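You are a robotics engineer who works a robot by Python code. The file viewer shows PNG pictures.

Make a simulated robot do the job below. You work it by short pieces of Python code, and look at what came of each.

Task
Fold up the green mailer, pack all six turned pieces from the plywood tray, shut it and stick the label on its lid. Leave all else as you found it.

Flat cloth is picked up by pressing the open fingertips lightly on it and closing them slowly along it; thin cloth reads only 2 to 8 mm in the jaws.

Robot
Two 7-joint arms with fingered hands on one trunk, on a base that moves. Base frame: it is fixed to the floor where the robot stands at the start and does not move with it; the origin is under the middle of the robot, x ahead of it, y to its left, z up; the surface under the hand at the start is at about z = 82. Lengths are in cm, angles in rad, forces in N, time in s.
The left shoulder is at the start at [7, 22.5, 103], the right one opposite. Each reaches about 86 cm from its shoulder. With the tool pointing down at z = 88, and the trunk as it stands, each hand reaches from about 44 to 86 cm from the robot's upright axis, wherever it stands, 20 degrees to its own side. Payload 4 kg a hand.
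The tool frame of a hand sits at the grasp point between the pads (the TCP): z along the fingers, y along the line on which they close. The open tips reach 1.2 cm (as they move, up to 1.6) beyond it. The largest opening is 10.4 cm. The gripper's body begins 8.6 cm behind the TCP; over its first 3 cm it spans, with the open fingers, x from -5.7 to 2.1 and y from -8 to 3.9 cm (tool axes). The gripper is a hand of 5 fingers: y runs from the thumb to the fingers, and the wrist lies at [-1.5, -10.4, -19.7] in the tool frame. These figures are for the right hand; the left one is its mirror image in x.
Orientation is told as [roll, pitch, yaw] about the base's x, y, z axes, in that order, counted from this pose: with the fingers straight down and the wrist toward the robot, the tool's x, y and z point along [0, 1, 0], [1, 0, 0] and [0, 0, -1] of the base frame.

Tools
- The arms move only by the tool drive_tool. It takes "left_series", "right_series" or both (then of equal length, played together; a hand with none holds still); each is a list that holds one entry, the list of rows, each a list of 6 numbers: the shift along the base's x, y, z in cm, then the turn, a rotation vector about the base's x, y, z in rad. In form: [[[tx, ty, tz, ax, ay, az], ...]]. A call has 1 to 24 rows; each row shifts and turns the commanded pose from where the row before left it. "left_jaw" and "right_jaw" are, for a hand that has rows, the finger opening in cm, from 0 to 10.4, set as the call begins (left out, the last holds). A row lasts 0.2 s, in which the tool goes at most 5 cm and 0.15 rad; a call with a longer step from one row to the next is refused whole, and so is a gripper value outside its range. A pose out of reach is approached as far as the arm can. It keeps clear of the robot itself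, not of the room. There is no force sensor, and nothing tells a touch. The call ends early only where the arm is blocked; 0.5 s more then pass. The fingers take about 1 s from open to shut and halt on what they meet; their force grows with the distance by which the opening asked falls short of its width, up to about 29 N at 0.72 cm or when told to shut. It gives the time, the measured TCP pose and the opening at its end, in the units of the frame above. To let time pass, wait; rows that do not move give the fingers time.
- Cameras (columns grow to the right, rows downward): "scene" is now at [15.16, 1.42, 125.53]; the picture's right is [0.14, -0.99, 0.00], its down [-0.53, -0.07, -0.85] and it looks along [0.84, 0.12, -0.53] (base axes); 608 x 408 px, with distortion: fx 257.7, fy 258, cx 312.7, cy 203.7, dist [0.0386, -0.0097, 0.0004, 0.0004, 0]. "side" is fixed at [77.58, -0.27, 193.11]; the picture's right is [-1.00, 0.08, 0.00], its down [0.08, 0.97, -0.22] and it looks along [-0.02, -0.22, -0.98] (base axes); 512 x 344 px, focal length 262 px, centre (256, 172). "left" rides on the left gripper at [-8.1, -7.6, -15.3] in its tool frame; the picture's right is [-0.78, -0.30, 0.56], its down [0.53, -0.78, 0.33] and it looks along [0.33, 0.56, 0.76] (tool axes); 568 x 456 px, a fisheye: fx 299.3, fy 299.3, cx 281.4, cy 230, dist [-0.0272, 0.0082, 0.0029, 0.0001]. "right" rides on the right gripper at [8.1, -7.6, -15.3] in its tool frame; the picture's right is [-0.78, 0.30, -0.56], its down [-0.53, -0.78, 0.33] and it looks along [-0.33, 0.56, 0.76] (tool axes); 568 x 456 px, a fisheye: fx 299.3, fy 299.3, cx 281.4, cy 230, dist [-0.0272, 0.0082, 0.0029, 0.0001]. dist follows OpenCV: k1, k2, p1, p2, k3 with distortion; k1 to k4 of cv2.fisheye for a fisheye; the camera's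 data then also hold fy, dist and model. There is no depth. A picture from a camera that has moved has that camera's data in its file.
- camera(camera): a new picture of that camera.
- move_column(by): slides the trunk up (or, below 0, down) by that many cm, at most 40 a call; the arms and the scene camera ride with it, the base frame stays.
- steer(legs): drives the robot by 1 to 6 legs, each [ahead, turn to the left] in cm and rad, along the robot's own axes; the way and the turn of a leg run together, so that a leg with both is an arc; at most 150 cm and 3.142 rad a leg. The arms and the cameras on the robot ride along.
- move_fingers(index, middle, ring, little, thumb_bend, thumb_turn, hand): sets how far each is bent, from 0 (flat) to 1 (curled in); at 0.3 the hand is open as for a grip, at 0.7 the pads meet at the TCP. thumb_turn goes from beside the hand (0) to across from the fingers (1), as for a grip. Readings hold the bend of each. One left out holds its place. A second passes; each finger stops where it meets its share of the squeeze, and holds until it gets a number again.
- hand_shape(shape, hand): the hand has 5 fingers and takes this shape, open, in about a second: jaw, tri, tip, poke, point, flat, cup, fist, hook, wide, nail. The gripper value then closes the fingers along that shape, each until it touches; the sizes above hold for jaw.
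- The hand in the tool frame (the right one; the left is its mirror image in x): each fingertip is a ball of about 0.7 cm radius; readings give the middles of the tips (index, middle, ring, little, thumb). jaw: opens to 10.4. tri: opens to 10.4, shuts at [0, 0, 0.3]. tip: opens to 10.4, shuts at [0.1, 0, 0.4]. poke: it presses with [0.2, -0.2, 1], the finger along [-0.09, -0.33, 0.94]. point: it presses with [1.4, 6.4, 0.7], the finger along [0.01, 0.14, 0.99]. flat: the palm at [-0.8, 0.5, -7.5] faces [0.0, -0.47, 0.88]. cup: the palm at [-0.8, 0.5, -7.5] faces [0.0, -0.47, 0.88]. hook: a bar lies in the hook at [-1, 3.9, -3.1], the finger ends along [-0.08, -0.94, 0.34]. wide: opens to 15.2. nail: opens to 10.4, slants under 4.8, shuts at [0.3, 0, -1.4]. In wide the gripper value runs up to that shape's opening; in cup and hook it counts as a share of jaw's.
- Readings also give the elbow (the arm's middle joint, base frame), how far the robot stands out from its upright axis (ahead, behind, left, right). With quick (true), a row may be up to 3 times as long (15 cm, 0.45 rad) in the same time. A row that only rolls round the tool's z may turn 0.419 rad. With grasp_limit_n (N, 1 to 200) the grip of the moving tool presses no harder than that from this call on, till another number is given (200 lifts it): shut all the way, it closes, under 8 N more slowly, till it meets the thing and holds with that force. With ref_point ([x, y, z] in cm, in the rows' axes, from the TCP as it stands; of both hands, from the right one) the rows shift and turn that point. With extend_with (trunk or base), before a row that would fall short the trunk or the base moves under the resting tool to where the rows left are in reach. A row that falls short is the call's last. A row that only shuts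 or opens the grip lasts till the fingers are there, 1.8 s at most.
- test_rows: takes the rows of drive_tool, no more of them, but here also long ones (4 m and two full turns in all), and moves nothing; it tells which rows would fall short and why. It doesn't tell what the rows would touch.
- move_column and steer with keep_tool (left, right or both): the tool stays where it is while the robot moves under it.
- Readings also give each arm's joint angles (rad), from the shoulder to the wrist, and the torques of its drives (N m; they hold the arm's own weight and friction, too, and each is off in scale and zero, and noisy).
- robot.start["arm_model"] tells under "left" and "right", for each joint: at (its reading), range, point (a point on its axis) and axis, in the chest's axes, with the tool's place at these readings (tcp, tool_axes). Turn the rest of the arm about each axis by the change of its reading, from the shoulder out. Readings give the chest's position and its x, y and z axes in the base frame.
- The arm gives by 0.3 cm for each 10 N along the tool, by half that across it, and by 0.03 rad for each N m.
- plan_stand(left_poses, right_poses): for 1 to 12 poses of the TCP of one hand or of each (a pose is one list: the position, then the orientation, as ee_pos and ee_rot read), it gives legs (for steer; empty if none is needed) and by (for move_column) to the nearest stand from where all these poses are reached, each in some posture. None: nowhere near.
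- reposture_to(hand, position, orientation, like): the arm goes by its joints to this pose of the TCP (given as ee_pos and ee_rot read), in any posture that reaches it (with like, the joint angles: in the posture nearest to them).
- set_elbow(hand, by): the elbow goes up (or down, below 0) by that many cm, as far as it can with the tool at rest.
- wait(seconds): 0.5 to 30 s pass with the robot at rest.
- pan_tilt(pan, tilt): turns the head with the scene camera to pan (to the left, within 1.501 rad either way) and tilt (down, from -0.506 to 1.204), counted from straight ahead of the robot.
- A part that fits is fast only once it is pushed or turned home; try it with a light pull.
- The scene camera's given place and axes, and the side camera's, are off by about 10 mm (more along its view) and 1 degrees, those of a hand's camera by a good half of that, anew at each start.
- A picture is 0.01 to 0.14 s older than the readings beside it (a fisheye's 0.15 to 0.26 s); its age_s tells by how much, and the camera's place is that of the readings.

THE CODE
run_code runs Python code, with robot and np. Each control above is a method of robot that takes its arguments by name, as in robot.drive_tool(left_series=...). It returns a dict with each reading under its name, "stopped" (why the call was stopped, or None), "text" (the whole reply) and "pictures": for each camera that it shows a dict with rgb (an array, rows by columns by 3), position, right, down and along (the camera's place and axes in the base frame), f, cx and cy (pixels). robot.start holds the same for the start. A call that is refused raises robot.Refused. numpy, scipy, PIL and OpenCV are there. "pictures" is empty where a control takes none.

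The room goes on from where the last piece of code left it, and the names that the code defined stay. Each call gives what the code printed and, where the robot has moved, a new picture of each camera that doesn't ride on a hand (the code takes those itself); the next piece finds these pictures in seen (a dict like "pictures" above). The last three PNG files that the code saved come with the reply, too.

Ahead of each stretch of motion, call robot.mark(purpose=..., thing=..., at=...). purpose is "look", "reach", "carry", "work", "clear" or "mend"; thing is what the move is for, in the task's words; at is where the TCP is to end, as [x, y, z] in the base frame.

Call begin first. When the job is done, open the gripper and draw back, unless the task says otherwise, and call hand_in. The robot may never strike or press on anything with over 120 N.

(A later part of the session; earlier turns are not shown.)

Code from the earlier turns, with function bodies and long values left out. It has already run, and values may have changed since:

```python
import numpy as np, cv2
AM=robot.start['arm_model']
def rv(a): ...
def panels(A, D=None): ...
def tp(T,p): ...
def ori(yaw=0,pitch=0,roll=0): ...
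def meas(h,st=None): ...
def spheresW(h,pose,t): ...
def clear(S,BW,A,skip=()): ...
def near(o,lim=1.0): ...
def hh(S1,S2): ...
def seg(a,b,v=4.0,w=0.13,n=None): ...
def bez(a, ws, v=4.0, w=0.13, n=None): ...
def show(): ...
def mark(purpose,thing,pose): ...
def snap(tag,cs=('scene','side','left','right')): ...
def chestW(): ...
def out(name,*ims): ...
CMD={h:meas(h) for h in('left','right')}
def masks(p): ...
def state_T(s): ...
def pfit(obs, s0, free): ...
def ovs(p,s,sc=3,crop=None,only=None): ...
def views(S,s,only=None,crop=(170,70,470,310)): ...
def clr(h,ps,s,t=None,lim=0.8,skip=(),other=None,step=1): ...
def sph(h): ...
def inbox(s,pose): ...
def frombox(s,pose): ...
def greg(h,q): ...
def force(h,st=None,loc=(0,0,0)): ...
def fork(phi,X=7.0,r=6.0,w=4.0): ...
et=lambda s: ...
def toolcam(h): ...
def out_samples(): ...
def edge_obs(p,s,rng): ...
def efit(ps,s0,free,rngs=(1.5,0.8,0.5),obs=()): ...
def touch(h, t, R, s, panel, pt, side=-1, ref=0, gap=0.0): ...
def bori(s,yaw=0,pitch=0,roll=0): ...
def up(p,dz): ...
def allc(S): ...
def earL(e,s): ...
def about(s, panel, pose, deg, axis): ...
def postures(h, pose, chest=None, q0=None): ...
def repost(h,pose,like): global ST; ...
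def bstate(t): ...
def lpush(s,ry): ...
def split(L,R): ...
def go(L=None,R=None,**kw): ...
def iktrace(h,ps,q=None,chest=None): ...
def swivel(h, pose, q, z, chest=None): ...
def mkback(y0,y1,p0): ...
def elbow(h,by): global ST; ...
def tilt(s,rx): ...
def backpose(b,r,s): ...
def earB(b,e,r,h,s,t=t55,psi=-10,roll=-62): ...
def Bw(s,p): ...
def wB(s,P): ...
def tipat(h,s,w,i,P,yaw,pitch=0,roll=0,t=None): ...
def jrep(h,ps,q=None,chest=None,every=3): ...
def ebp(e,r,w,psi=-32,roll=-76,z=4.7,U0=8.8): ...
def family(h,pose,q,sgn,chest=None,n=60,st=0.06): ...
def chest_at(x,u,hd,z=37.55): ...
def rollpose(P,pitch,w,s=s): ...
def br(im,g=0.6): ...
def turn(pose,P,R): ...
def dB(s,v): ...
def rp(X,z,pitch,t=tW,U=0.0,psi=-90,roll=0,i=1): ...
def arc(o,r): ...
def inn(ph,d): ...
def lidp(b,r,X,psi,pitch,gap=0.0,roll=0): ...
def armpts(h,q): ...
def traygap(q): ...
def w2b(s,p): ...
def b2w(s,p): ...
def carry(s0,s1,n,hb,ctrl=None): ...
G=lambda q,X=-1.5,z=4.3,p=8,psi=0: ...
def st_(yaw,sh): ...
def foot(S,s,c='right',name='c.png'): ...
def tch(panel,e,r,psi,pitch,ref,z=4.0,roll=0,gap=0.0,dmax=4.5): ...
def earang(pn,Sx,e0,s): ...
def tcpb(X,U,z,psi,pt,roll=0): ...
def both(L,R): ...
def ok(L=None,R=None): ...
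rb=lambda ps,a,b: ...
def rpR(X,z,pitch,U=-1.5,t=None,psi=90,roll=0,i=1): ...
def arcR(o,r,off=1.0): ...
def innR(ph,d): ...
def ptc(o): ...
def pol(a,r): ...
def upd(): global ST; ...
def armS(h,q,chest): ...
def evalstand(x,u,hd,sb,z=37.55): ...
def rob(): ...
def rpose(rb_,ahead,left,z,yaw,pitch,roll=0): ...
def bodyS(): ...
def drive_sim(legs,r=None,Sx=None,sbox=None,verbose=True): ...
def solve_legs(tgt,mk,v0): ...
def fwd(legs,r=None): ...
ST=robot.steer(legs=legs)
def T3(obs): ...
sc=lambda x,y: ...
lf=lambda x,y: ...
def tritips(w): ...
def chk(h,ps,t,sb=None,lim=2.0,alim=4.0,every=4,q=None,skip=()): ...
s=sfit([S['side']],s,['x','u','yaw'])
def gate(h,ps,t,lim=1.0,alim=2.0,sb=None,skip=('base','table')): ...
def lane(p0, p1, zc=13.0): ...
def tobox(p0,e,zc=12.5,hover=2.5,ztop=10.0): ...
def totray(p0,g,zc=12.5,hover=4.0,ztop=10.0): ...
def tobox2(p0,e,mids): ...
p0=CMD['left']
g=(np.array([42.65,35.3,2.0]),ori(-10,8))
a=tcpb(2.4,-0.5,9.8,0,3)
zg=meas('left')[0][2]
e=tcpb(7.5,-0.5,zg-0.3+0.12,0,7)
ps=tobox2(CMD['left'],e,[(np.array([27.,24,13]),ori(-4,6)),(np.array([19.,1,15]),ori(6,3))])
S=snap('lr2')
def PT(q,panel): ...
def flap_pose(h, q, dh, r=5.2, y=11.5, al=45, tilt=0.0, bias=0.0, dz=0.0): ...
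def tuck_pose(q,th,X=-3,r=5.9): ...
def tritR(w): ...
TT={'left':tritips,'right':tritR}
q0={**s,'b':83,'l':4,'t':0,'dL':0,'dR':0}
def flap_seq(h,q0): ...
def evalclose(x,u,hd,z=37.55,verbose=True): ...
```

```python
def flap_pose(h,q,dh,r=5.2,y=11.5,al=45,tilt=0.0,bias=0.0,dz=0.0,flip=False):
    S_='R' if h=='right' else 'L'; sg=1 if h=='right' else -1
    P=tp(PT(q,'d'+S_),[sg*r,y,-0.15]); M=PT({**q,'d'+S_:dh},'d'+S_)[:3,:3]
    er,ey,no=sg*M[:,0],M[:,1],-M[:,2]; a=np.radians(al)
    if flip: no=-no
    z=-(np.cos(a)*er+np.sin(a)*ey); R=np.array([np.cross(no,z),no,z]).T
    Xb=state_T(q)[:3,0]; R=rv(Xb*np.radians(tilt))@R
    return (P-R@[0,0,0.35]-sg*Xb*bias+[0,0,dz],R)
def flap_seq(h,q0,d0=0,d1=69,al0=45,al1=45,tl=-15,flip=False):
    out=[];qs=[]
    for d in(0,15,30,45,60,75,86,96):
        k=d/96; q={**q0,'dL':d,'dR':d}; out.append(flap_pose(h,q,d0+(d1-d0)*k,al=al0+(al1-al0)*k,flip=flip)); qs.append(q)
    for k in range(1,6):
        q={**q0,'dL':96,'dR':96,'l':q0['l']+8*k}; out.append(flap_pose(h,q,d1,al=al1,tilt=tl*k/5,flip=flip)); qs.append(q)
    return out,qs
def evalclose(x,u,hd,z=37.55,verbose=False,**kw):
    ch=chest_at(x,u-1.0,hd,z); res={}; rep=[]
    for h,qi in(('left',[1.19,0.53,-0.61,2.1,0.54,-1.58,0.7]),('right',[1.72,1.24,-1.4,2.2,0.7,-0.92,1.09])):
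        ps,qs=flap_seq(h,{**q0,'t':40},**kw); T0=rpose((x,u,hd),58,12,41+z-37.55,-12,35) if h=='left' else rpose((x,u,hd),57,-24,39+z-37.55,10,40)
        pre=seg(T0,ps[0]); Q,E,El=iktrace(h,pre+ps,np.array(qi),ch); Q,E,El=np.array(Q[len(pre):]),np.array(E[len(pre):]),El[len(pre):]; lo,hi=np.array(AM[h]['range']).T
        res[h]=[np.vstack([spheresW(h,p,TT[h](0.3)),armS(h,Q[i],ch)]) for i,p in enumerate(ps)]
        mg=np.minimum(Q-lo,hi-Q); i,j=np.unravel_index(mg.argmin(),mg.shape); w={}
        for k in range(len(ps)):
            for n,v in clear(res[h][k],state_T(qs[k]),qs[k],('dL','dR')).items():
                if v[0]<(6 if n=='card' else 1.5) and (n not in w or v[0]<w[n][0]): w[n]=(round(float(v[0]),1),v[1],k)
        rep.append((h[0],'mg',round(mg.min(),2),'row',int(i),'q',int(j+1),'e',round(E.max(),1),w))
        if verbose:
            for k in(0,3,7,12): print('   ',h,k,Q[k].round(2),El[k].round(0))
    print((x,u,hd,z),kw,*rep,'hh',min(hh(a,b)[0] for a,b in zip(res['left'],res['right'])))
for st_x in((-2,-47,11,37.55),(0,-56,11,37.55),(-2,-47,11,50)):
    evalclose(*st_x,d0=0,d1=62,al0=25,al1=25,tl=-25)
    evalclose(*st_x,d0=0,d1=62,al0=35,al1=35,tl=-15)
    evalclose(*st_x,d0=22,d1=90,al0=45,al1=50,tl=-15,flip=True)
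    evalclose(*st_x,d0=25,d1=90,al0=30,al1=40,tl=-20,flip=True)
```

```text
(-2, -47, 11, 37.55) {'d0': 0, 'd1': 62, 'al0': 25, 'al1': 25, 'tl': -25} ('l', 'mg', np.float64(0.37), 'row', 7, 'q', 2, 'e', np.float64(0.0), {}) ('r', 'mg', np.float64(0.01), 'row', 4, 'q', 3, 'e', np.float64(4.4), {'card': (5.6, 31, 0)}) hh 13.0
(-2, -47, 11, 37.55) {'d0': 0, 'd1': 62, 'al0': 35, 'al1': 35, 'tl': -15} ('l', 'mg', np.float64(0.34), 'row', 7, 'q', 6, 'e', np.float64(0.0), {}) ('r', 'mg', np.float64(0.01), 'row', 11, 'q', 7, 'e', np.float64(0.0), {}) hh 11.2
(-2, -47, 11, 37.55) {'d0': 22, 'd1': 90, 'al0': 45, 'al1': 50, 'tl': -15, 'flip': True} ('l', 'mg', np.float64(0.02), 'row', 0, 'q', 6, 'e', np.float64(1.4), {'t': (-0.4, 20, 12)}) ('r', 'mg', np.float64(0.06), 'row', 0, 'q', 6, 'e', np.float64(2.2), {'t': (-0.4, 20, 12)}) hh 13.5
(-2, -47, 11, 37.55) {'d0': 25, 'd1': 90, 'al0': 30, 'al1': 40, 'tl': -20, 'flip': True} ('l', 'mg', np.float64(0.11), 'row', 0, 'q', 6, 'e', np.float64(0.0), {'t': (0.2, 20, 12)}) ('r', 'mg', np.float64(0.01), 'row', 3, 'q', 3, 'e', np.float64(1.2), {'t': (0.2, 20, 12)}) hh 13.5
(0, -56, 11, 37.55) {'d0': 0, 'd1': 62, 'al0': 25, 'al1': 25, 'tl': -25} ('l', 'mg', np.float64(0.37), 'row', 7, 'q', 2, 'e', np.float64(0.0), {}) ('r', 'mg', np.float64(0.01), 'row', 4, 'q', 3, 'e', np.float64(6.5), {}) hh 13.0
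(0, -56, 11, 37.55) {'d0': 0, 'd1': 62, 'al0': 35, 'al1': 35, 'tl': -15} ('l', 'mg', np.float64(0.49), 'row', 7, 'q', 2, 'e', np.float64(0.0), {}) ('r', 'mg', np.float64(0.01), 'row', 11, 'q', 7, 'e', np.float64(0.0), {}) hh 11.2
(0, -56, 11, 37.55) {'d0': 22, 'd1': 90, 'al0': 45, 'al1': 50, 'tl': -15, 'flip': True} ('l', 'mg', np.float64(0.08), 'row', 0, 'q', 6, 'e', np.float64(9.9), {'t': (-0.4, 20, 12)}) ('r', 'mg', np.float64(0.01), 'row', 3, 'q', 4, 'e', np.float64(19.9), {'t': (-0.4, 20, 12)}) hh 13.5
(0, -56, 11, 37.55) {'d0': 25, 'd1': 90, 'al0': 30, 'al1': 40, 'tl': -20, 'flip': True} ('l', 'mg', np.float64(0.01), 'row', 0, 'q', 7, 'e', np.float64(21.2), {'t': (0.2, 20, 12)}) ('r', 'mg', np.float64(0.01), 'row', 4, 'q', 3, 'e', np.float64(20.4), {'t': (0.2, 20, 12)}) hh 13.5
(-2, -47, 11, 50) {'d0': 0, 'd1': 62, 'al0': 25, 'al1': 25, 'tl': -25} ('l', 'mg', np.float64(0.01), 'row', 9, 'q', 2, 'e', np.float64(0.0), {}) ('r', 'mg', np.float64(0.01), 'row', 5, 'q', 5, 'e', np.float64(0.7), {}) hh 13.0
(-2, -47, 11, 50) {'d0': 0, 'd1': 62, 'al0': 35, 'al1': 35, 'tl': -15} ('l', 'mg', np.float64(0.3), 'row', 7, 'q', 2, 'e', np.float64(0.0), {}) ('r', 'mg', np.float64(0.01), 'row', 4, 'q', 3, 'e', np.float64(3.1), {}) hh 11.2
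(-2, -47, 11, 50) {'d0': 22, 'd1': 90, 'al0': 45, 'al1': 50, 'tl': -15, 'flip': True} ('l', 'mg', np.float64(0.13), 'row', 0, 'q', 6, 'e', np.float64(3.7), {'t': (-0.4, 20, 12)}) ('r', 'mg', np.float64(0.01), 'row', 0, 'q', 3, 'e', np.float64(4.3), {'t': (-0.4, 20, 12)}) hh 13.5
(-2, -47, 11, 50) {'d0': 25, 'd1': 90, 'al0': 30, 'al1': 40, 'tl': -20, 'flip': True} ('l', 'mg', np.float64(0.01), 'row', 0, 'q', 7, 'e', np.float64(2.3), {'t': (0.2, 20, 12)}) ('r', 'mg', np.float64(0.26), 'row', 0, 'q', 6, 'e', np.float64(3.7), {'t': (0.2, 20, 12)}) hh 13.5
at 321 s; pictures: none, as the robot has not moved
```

```python
import inspect
t=open('util4.py').read(); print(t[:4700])
S=snap('pre_release')
out('a.png',cv2.resize(br(S['left']['rgb']),None,fx=1.6,fy=1.6),cv2.resize(br(S['right']['rgb']),None,fx=1.6,fy=1.6))
out('b.png',cv2.resize(br(S['scene']['rgb']),None,fx=1.8,fy=1.8),cv2.resize(br(S['side']['rgb']),None,fx=1.8,fy=1.8))
show()
```

```text
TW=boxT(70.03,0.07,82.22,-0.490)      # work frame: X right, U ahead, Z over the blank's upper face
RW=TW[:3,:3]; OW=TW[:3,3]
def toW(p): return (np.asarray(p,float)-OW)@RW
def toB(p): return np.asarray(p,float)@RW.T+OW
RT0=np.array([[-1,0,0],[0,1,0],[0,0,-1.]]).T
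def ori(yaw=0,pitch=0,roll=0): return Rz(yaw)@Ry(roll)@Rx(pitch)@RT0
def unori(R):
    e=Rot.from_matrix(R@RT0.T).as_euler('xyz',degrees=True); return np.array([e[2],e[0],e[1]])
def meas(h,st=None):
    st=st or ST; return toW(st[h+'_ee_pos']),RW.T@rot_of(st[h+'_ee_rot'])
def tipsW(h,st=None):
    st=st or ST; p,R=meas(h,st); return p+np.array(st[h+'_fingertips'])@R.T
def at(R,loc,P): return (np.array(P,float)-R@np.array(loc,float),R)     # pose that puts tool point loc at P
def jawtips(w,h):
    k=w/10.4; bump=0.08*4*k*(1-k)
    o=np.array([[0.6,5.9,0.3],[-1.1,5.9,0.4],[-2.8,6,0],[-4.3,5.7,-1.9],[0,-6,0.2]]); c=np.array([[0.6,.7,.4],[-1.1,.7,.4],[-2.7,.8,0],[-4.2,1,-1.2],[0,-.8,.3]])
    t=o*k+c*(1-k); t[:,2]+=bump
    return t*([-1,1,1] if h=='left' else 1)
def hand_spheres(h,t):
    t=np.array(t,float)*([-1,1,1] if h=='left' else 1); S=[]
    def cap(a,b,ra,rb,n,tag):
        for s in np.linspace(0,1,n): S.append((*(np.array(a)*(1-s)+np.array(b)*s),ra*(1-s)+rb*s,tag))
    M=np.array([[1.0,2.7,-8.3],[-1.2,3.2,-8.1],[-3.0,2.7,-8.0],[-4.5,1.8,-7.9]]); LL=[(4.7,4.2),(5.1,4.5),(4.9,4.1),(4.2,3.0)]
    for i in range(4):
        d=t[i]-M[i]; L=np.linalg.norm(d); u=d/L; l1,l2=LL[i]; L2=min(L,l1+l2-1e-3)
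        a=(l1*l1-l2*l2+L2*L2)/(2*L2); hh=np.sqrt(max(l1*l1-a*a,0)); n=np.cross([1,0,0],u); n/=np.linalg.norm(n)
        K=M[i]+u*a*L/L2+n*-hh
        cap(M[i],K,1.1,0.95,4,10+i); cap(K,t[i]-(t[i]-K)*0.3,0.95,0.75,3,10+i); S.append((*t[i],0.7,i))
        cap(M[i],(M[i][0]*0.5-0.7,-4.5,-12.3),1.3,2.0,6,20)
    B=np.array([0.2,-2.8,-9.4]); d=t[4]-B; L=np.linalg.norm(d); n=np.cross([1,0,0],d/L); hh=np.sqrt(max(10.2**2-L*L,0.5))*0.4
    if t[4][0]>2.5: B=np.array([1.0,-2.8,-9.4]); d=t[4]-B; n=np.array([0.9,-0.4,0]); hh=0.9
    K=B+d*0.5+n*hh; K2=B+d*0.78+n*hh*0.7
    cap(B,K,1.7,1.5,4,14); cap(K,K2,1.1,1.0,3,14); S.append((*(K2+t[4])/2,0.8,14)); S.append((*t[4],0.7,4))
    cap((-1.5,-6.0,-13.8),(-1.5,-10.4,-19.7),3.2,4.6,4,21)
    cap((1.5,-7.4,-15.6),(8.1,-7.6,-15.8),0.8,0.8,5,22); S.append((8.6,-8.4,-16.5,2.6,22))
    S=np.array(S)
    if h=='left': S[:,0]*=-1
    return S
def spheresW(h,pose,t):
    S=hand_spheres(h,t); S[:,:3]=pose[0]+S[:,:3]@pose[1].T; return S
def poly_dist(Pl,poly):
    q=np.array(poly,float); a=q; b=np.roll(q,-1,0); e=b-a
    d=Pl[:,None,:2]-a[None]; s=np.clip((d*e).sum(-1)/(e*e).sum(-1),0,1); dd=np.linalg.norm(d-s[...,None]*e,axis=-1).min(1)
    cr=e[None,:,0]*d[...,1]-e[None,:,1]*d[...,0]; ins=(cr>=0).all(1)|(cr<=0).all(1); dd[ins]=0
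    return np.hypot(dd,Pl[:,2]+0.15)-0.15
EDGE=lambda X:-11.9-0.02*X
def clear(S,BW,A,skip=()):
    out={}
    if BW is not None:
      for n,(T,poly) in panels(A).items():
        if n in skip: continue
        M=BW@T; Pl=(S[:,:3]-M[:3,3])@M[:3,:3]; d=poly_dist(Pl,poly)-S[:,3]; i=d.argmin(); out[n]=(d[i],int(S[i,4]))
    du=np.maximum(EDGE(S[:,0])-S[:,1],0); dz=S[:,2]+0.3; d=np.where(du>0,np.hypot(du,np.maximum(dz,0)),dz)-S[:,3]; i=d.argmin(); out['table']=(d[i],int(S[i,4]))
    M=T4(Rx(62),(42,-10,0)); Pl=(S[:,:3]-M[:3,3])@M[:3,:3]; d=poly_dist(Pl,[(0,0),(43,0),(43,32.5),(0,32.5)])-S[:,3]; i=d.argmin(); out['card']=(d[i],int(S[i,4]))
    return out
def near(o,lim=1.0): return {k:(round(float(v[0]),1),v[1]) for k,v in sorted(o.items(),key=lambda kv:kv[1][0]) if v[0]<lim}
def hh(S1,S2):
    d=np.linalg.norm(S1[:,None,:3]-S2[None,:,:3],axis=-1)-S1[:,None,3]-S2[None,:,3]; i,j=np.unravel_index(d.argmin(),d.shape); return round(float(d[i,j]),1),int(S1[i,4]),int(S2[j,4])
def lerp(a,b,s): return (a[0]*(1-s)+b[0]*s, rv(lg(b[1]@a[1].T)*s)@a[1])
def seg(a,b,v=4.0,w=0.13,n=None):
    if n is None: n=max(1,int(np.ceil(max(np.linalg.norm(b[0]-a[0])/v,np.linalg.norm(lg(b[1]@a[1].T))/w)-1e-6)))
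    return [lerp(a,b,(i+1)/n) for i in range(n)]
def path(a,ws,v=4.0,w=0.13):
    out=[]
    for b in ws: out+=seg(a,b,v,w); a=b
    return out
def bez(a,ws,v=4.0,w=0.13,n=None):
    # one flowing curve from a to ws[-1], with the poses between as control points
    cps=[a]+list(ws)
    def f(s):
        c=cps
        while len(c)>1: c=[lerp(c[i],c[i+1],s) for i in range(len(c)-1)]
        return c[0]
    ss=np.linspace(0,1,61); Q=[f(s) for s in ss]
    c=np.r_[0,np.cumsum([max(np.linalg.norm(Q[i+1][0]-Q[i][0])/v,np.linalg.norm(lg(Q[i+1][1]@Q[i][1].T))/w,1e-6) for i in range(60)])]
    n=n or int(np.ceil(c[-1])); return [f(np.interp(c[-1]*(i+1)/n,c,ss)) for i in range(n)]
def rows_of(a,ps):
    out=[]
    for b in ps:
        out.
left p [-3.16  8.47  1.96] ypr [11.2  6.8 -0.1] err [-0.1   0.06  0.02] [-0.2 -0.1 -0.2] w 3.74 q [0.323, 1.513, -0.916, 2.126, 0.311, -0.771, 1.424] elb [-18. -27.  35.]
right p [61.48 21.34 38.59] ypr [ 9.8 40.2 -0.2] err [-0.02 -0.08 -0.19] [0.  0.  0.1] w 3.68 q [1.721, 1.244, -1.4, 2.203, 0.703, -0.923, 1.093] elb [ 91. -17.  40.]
at 321 s; pictures: a.png
```

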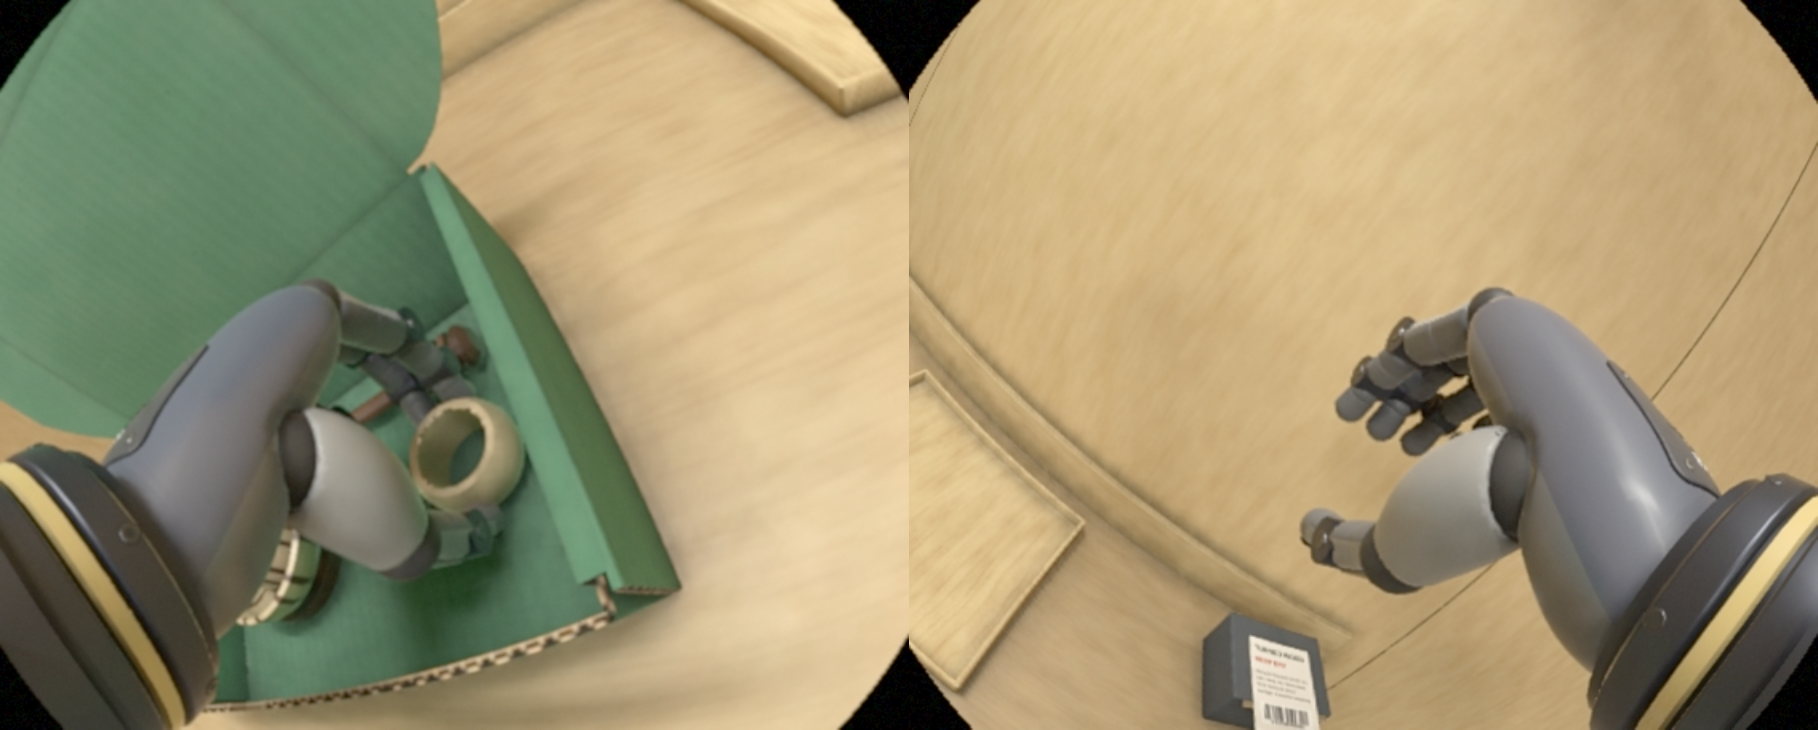

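View /workdir/runs/start0/b.png

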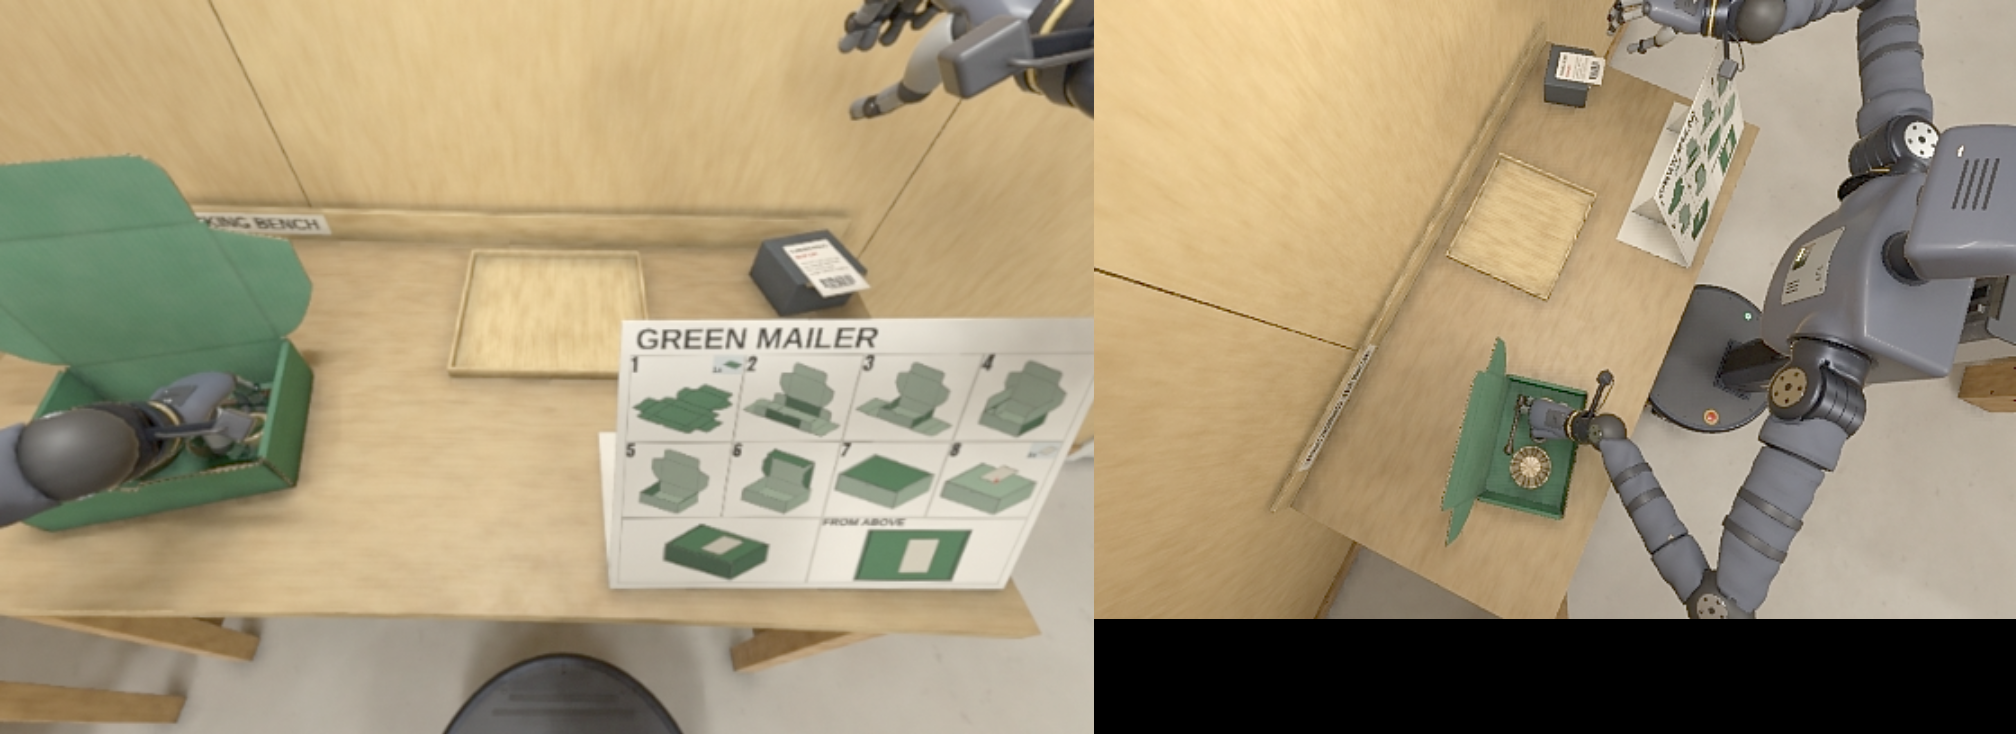

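```python
def crease(a,L=23.): # virgin loading, N cm
    s_=np.sign(a); a=abs(a); return s_*L/25*np.interp(a,[0,25,45,200],[0,43,35,35])
def e2(a): a=np.radians(a); return np.array([np.cos(a),np.sin(a)])
cr=lambda a,b:a[0]*b[1]-a[1]*b[0]
def simtuck(plan,r=5.6,cf=1.0,kz=16.,W=3.5,err=(0,0)):
    Hl=np.array([8.6,0])+7.75*e2(83); v=np.array([0.,0.])
    for (dl,t,pitch,dz) in plan:
        Pc=Hl+16.85*e2(87+dl)+r*e2(87+dl+t)+[0,dz]+np.array(err)
        def fun(v):
            Ht=Hl+16.85*e2(87+v[0]); P=Ht+r*e2(87+v[0]+v[1]); F=kz*(Pc-P); lead=np.radians(pitch-(v[0]+v[1]-3))
            C=cf*25*1.7*np.tan(np.clip(lead,-0.7,0.7))
            return np.array([C+cr(P-Hl,F)-crease(v[0],23.7),C+cr(P-Ht,F)-crease(v[1])]),F,C
        for k in range(6000): v=v+np.clip(fun(v)[0]*[0.005,0.03],-0.3,0.3)
        _,F,C=fun(v); tip=crease(v[0],23.7)+cr(Hl-[8.9,-0.3],F)+W*8
        print(f' cmd dl{dl} t{t} p{pitch} -> l {v[0]:.1f} t {v[1]:.1f} F {F.round(1)} C {C:.0f} slide {abs(F[0])/(0.45*(W-F[1])):.2f} tipmargin {tip:.0f}')
plan=[(0,0,25,0),(5,8,42,-0.1),(7,20,55,-0.3),(7,35,66,-0.3),(5,50,73,-0.3),(3,70,78,-0.3),(1,90,80,-0.3),(0,104,80,-0.3)]
for cf in(1,0.4,0): print(cf); simtuck(plan,cf=cf)
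```

```text
1
 cmd dl0 t0 p25 -> l -1.7 t 7.6 F [0.9 0.5] C 17 slide 0.70 tipmargin 18
 cmd dl5 t8 p42 -> l 4.0 t 12.4 F [ 0.8 -0.6] C 23 slide 0.42 tipmargin 28
 cmd dl7 t20 p55 -> l 7.5 t 18.9 F [ 1.4 -5. ] C 26 slide 0.38 tipmargin 25
 cmd dl7 t35 p66 -> l 8.1 t 31.6 F [ 2.  -6.7] C 24 slide 0.44 tipmargin 21
 cmd dl5 t50 p73 -> l 5.4 t 49.6 F [ 1.6 -4.8] C 16 slide 0.42 tipmargin 21
 cmd dl3 t70 p78 -> l 3.4 t 69.1 F [ 1.6 -5.5] C 6 slide 0.40 tipmargin 17
 cmd dl1 t90 p80 -> l 1.4 t 88.4 F [ 1.6 -6.8] C -5 slide 0.34 tipmargin 13
 cmd dl0 t104 p80 -> l 0.2 t 101.6 F [ 1.5 -8.2] C -14 slide 0.28 tipmargin 11
0.4
 cmd dl0 t0 p25 -> l -0.8 t 3.6 F [0.4 0.1] C 8 slide 0.28 tipmargin 23
 cmd dl5 t8 p42 -> l 5.3 t 7.1 F [ 0.2 -1.7] C 11 slide 0.10 tipmargin 34
 cmd dl7 t20 p55 -> l 9.0 t 12.4 F [ 1.1 -7.2] C 13 slide 0.22 tipmargin 30
 cmd dl7 t35 p66 -> l 10.5 t 21.0 F [  2.6 -12.3] C 13 slide 0.36 tipmargin 17
 cmd dl5 t50 p73 -> l 5.8 t 47.0 F [ 1.7 -7.3] C 7 slide 0.35 tipmargin 19
 cmd dl3 t70 p78 -> l 3.5 t 68.5 F [ 1.6 -6.3] C 3 slide 0.37 tipmargin 17
 cmd dl1 t90 p80 -> l 1.4 t 88.8 F [ 1.6 -6.2] C -2 slide 0.37 tipmargin 13
 cmd dl0 t104 p80 -> l 0.3 t 102.6 F [ 1.6 -6.7] C -6 slide 0.34 tipmargin 12
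0
 cmd dl0 t0 p25 -> l 0.0 t 0.0 F [0. 0.] C 0 slide 0.00 tipmargin 28
 cmd dl5 t8 p42 -> l 6.5 t 1.9 F [-0.3 -2.2] C 0 slide 0.12 tipmargin 40
 cmd dl7 t20 p55 -> l 10.8 t 4.6 F [ 0.6 -8.6] C 0 slide 0.10 tipmargin 36
 cmd dl7 t35 p66 -> l 12.6 t 11.7 F [  2.5 -15.5] C 0 slide 0.29 tipmargin 19
 cmd dl5 t50 p73 -> l 6.3 t 44.6 F [ 1.9 -9.5] C 0 slide 0.32 tipmargin 17
 cmd dl3 t70 p78 -> l 3.5 t 68.1 F [ 1.6 -6.8] C 0 slide 0.35 tipmargin 16
 cmd dl1 t90 p80 -> l 1.4 t 89.0 F [ 1.6 -5.8] C -0 slide 0.38 tipmargin 14
 cmd dl0 t104 p80 -> l 0.3 t 103.2 F [ 1.6 -5.5] C -0 slide 0.40 tipmargin 12
at 321 s; pictures: none, as the robot has not moved
```

```python
s['dR']=0
def tuckp(q,pitch,X=0.0,r=5.6,dz=0.0):
    P=tp(PT(q,'t'),[X,r,-0.15]); R=bori(q,0,pitch); return (P-R@[0,0,0.38]+[0,0,dz],R)
plan=[(0,0,22,0),(3,4,30,-0.05),(5,8,38,-0.1),(6,14,45,-0.2),(7,20,52,-0.3),(7,28,58,-0.3),(7,36,63,-0.3),(5,50,69,-0.3),(4,62,72,-0.3),(3,74,74,-0.3),(2,86,75,-0.3),(1,98,76,-0.3)]
qs=[{**s,'l':s['l']+dl,'t':t} for dl,t,_,_ in plan]; fold=[tuckp(q,p[2],dz=p[3]) for q,p in zip(qs,plan)]
p0=CMD['left']; hov=up(fold[0],3.8)
rise=seg(p0,up(p0,8),v=3)
a=bez(rise[-1],[tcpb(7.5,-1,22,0,10),tcpb(3,0,40,0,18),tcpb(0,8,38,0,22),hov])
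q=chk('left',rise+a,tritips(5.8),lim=1.2,skip=('base','table'))
q=chk('left',seg(hov,fold[0],v=2),tritips(3),lim=1.2,q=q)
Q,E,El=iktrace('left',fold,q)
for i,p in enumerate(fold): print(i,wB(s,p[0]).round(1),Q[i].round(2),E[i].round(1),El[i].round(0),near(clear(np.vstack([spheresW('left',p,tritips(0.2)),armS('left',Q[i],chestW())]),state_T(s),qs[i]),2.5))
```

```text
0 [-3.1  8.4  4.6] [ 0.35  1.56 -0.89  2.18  0.38 -0.8   1.4 ] e 0.0 elb [-18. -27.  36.] mg 0.34  
  4 [-3.6  8.3 17.7] [ 0.5   1.81 -0.71  2.32  0.8  -0.83  1.22] e 0.0 elb [-18. -31.  44.] mg 0.2  
  8 [-7.4 10.3 32.5] [ 0.58  2.01 -0.45  2.18  1.3  -0.78  0.89] e 0.0 elb [-16. -35.  50.] mg 0.33  
  11 [-12.6  18.   34.2] [ 0.28  1.81 -0.13  1.89  1.24 -0.77  0.72] e 0.0 elb [-17. -29.  46.] mg 0.63  
  0 [-12.6  18.   32.3] [ 0.32  1.79 -0.2   1.91  1.18 -0.75  0.76] e 0.0 elb [-18. -29.  45.] mg 0.61  
  1 [-12.6  18.   30.4] [ 0.34  1.78 -0.28  1.92  1.12 -0.71  0.8 ] e 0.0 elb [-18. -29.  44.] mg 0.59 {'t': (1.0, 10)} 
0 [ 0.  10.8 30.4] [ 0.34  1.78 -0.28  1.92  1.12 -0.71  0.8 ] 0.0 [-18. -29.  44.] {'t': (-0.3, 10)}
1 [-0.   9.2 30.4] [ 0.6   1.87 -0.63  2.05  0.79 -0.55  1.12] 0.0 [-17. -32.  46.] {'t': (-0.4, 10)}
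2 [-0.   8.  30.3] [ 0.84  1.89 -0.94  2.14  0.37 -0.51  1.46] 0.0 [-17. -35.  44.] {'t': (-0.4, 10)}
3 [ 0.  7. 30.] [ 1.05  1.9  -1.21  2.2  -0.02 -0.53  1.74] 0.0 [-17. -36.  43.] {'t': (-0.5, 10)}
4 [ 0.   6.  29.6] [ 1.22  1.91 -1.46  2.24 -0.4  -0.58  1.99] 0.0 [-17. -38.  41.] {'t': (-0.5, 10)}
5 [ 0.   5.3 29.2] [ 1.32  1.92 -1.64  2.25 -0.68 -0.66  2.19] 0.0 [-17. -38.  40.] {'t': (-0.5, 10)}
6 [ 0.   4.6 28.8] [ 1.36  1.91 -1.76  2.25 -0.9  -0.76  2.32] 0.0 [-17. -38.  39.] {'t': (-0.5, 10)}
7 [-0.   4.3 27.9] [ 1.38  1.87 -1.88  2.21 -1.09 -0.92  2.45] 0.0 [-17. -37.  39.] {'t': (-0.4, 10)}
8 [-0.  4. 27.] [ 1.37  1.84 -1.95  2.19 -1.18 -1.02  2.5 ] 0.0 [-18. -36.  38.] {'t': (-0.2, 0)}
9 [-0.   3.9 26. ] [ 1.36  1.8  -2.    2.15 -1.24 -1.1   2.53] 0.0 [-18. -35.  38.] {'t': (-0.2, 0)}
10 [-0.  4. 25.] [ 1.35  1.77 -2.03  2.12 -1.27 -1.16  2.56] 0.0 [-18. -34.  38.] {'t': (-0.3, 1)}
11 [-0.   4.2 23.9] [ 1.33  1.73 -2.07  2.09 -1.29 -1.22  2.57] 0.0 [-18. -32.  38.] {'t': (-0.3, 1)}
at 321 s; pictures: none, as the robot has not moved
```

```python
mark('clear','light ring in the mailer',rise[-1])
go([p0,p0],lj=5.8,quiet=True)
gate('left',rise+a,tritips(5.8),lim=0.8)
go(rise,quiet=True)
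mark('reach','tuck flap of the mailer lid',hov)
go(a,lj=3.4,grasp_limit_n=200)
S=snap('tuckhover'); views(S,s,only=('l','t','b','dL','dR','f'),crop=(0,0,300,300))
```

```text
12 {('hand', 'f'): (1.9, 14, 0), ('hand', 't'): (2.8, 4, 11), ('hand', 'sR'): (2.9, 10, 0), ('hand', 'iR'): (2.7, 10, 0)}
left p [-12.75  18.13  34.38] ypr [11.6 22.  -0.3] err [-0.11  0.14  0.13] [ 0.1 -0.3  0.2] w 3.39 q [0.351, 1.7, -0.106, 1.878, 1.204, -0.878, 0.66] elb [-18. -29.  42.]
right p [61.49 21.32 38.6 ] ypr [ 9.8 40.2 -0.2] err [-0.   -0.1  -0.18] [0.  0.  0.1] w 3.68 q [1.719, 1.246, -1.401, 2.203, 0.7, -0.922, 1.094] elb [ 91. -17.  40.]
at 326 s; pictures: scene, side, a.png, b.png
```

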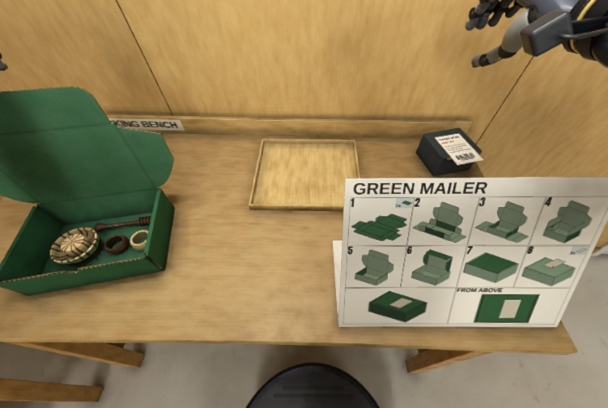

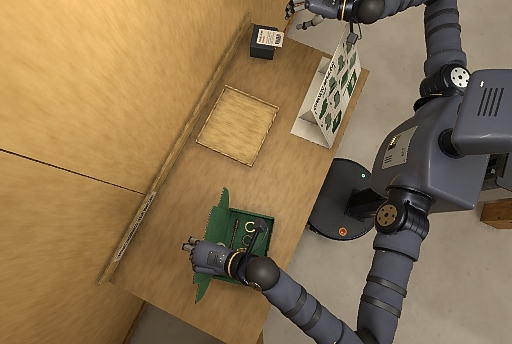

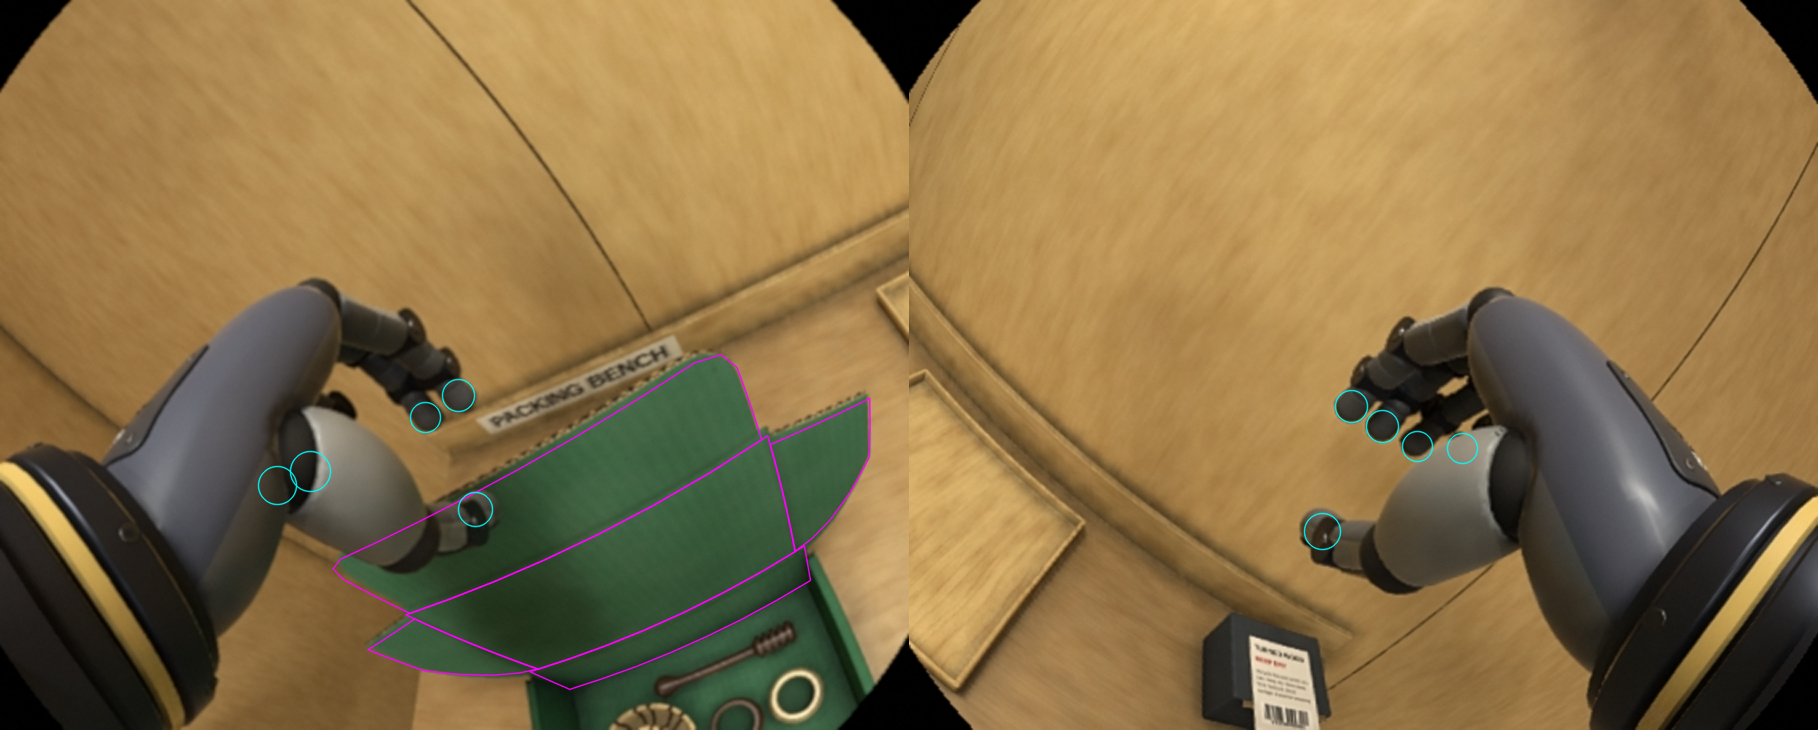

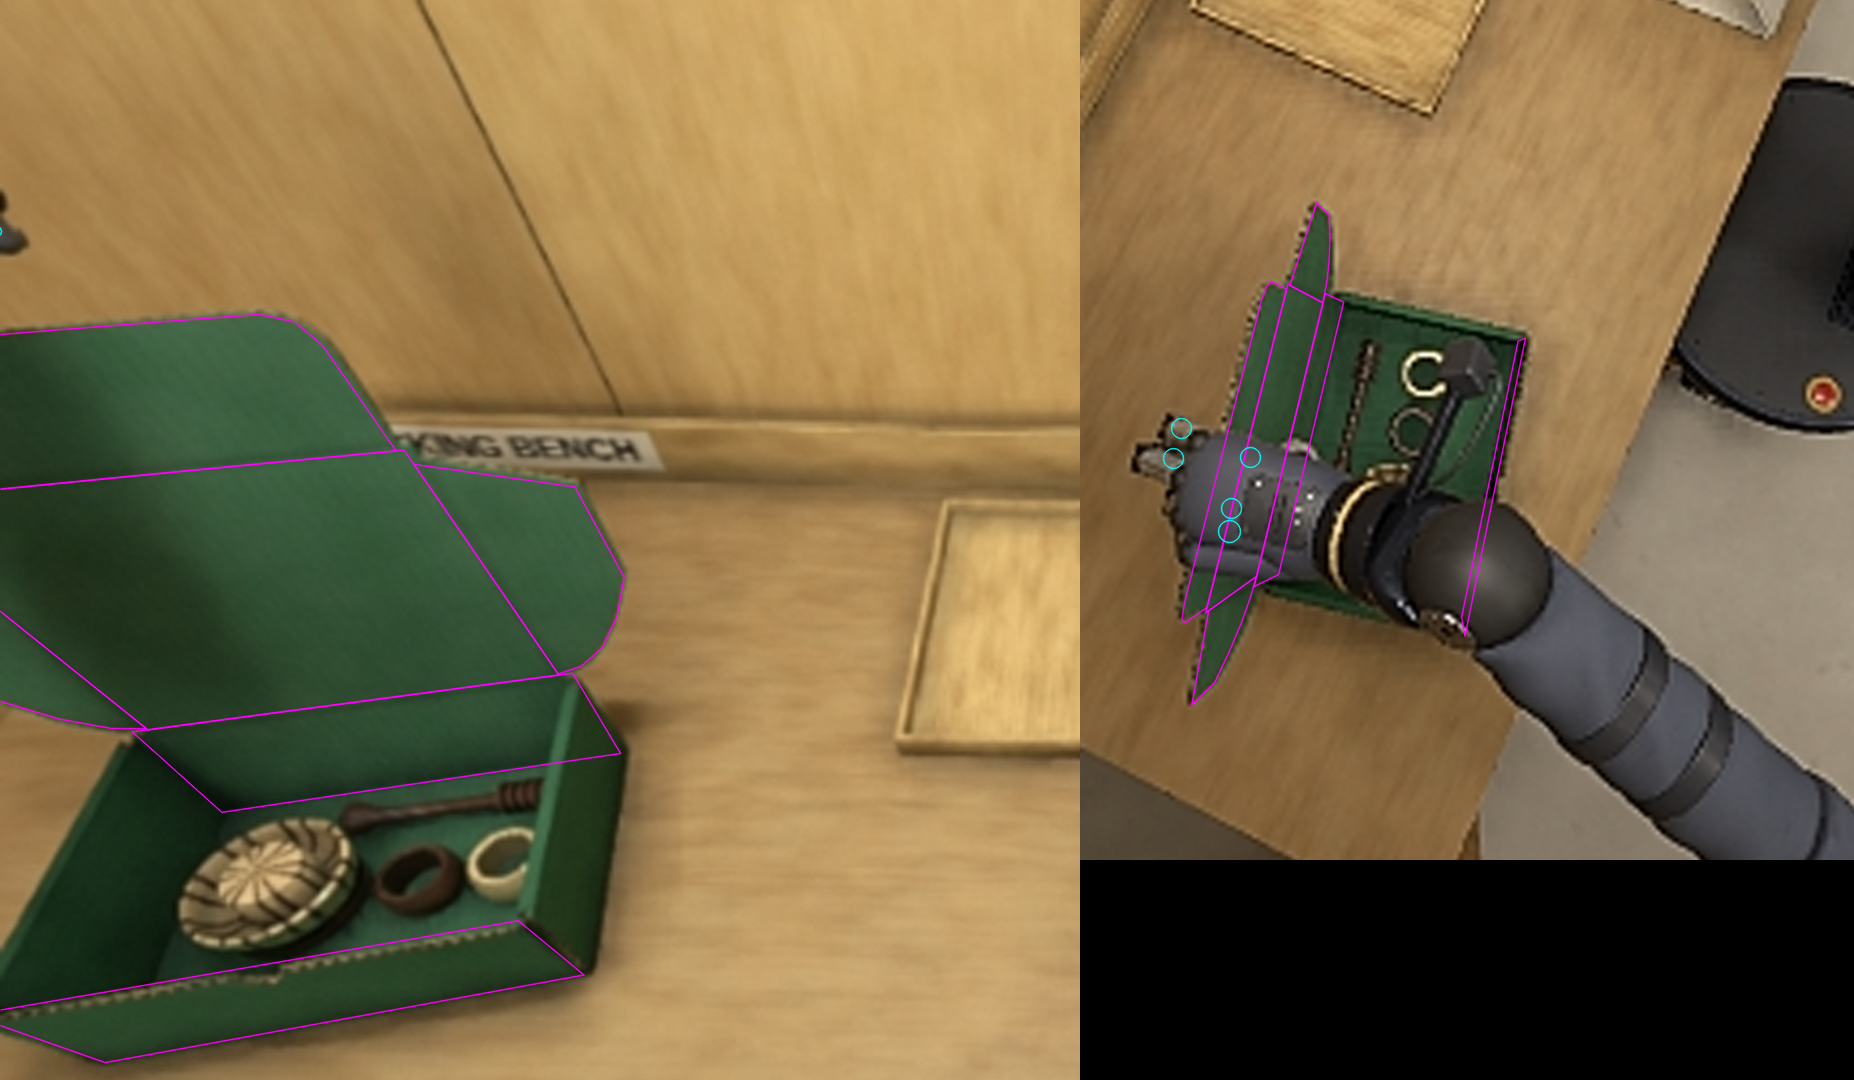

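```python
s=efit([S['left'],S['scene'],S['side']],s,['x','u','yaw','l'])
qs=[{**s,'l':s['l']+dl,'t':t} for dl,t,_,_ in plan]; fold=[tuckp(q,p[2],dz=p[3]) for q,p in zip(qs,plan)]
print(wB(s,fold[0][0]).round(2))
d=seg(CMD['left'],fold[0],v=2)
mark('reach','tuck flap of the mailer lid',fold[0])
go(d,quiet=True); F0=force('left')
go([fold[0]],lj=0); print(F0,force('left'),np.array(ST['left_fingertips']).round(2))
S=snap('tuckpinch'); views(S,s,only=('l','t','b','dL','dR','f'),crop=(0,0,300,300))
```

```text
efit n [71, 137, 150] rms 1.61 {'x': (-10.22, 0.0), 'u': (7.19, 0.0), 'yaw': (11.65, 0.1), 'l': (2.99, 0.1)}
[ 0.   11.35 30.41]
left p [-12.59  18.37  30.69] ypr [11.6 21.9 -0.3] err [-0.07  0.06  0.28] [-0.  -0.3 -0.1] w 0.0 q [0.398, 1.703, -0.267, 1.908, 1.115, -0.789, 0.744] elb [-18. -29.  42.]
right p [61.45 21.35 38.6 ] ypr [ 9.8 40.2 -0.2] err [-0.04 -0.07 -0.18] [0.  0.  0.1] w 3.68 q [1.719, 1.246, -1.401, 2.203, 0.7, -0.922, 1.094] elb [ 91. -17.  40.]
[ 0.5  2.1 -1. ] [ 0.8 -0.7 -1.2] [[-0.84  0.18  0.39]
 [ 0.79  0.19  0.18]
 [ 2.53 -0.58 -6.31]
 [ 3.62 -0.82 -6.86]
 [ 0.02 -0.87  0.16]]
at 330 s; pictures: scene, side, a.png, b.png
```

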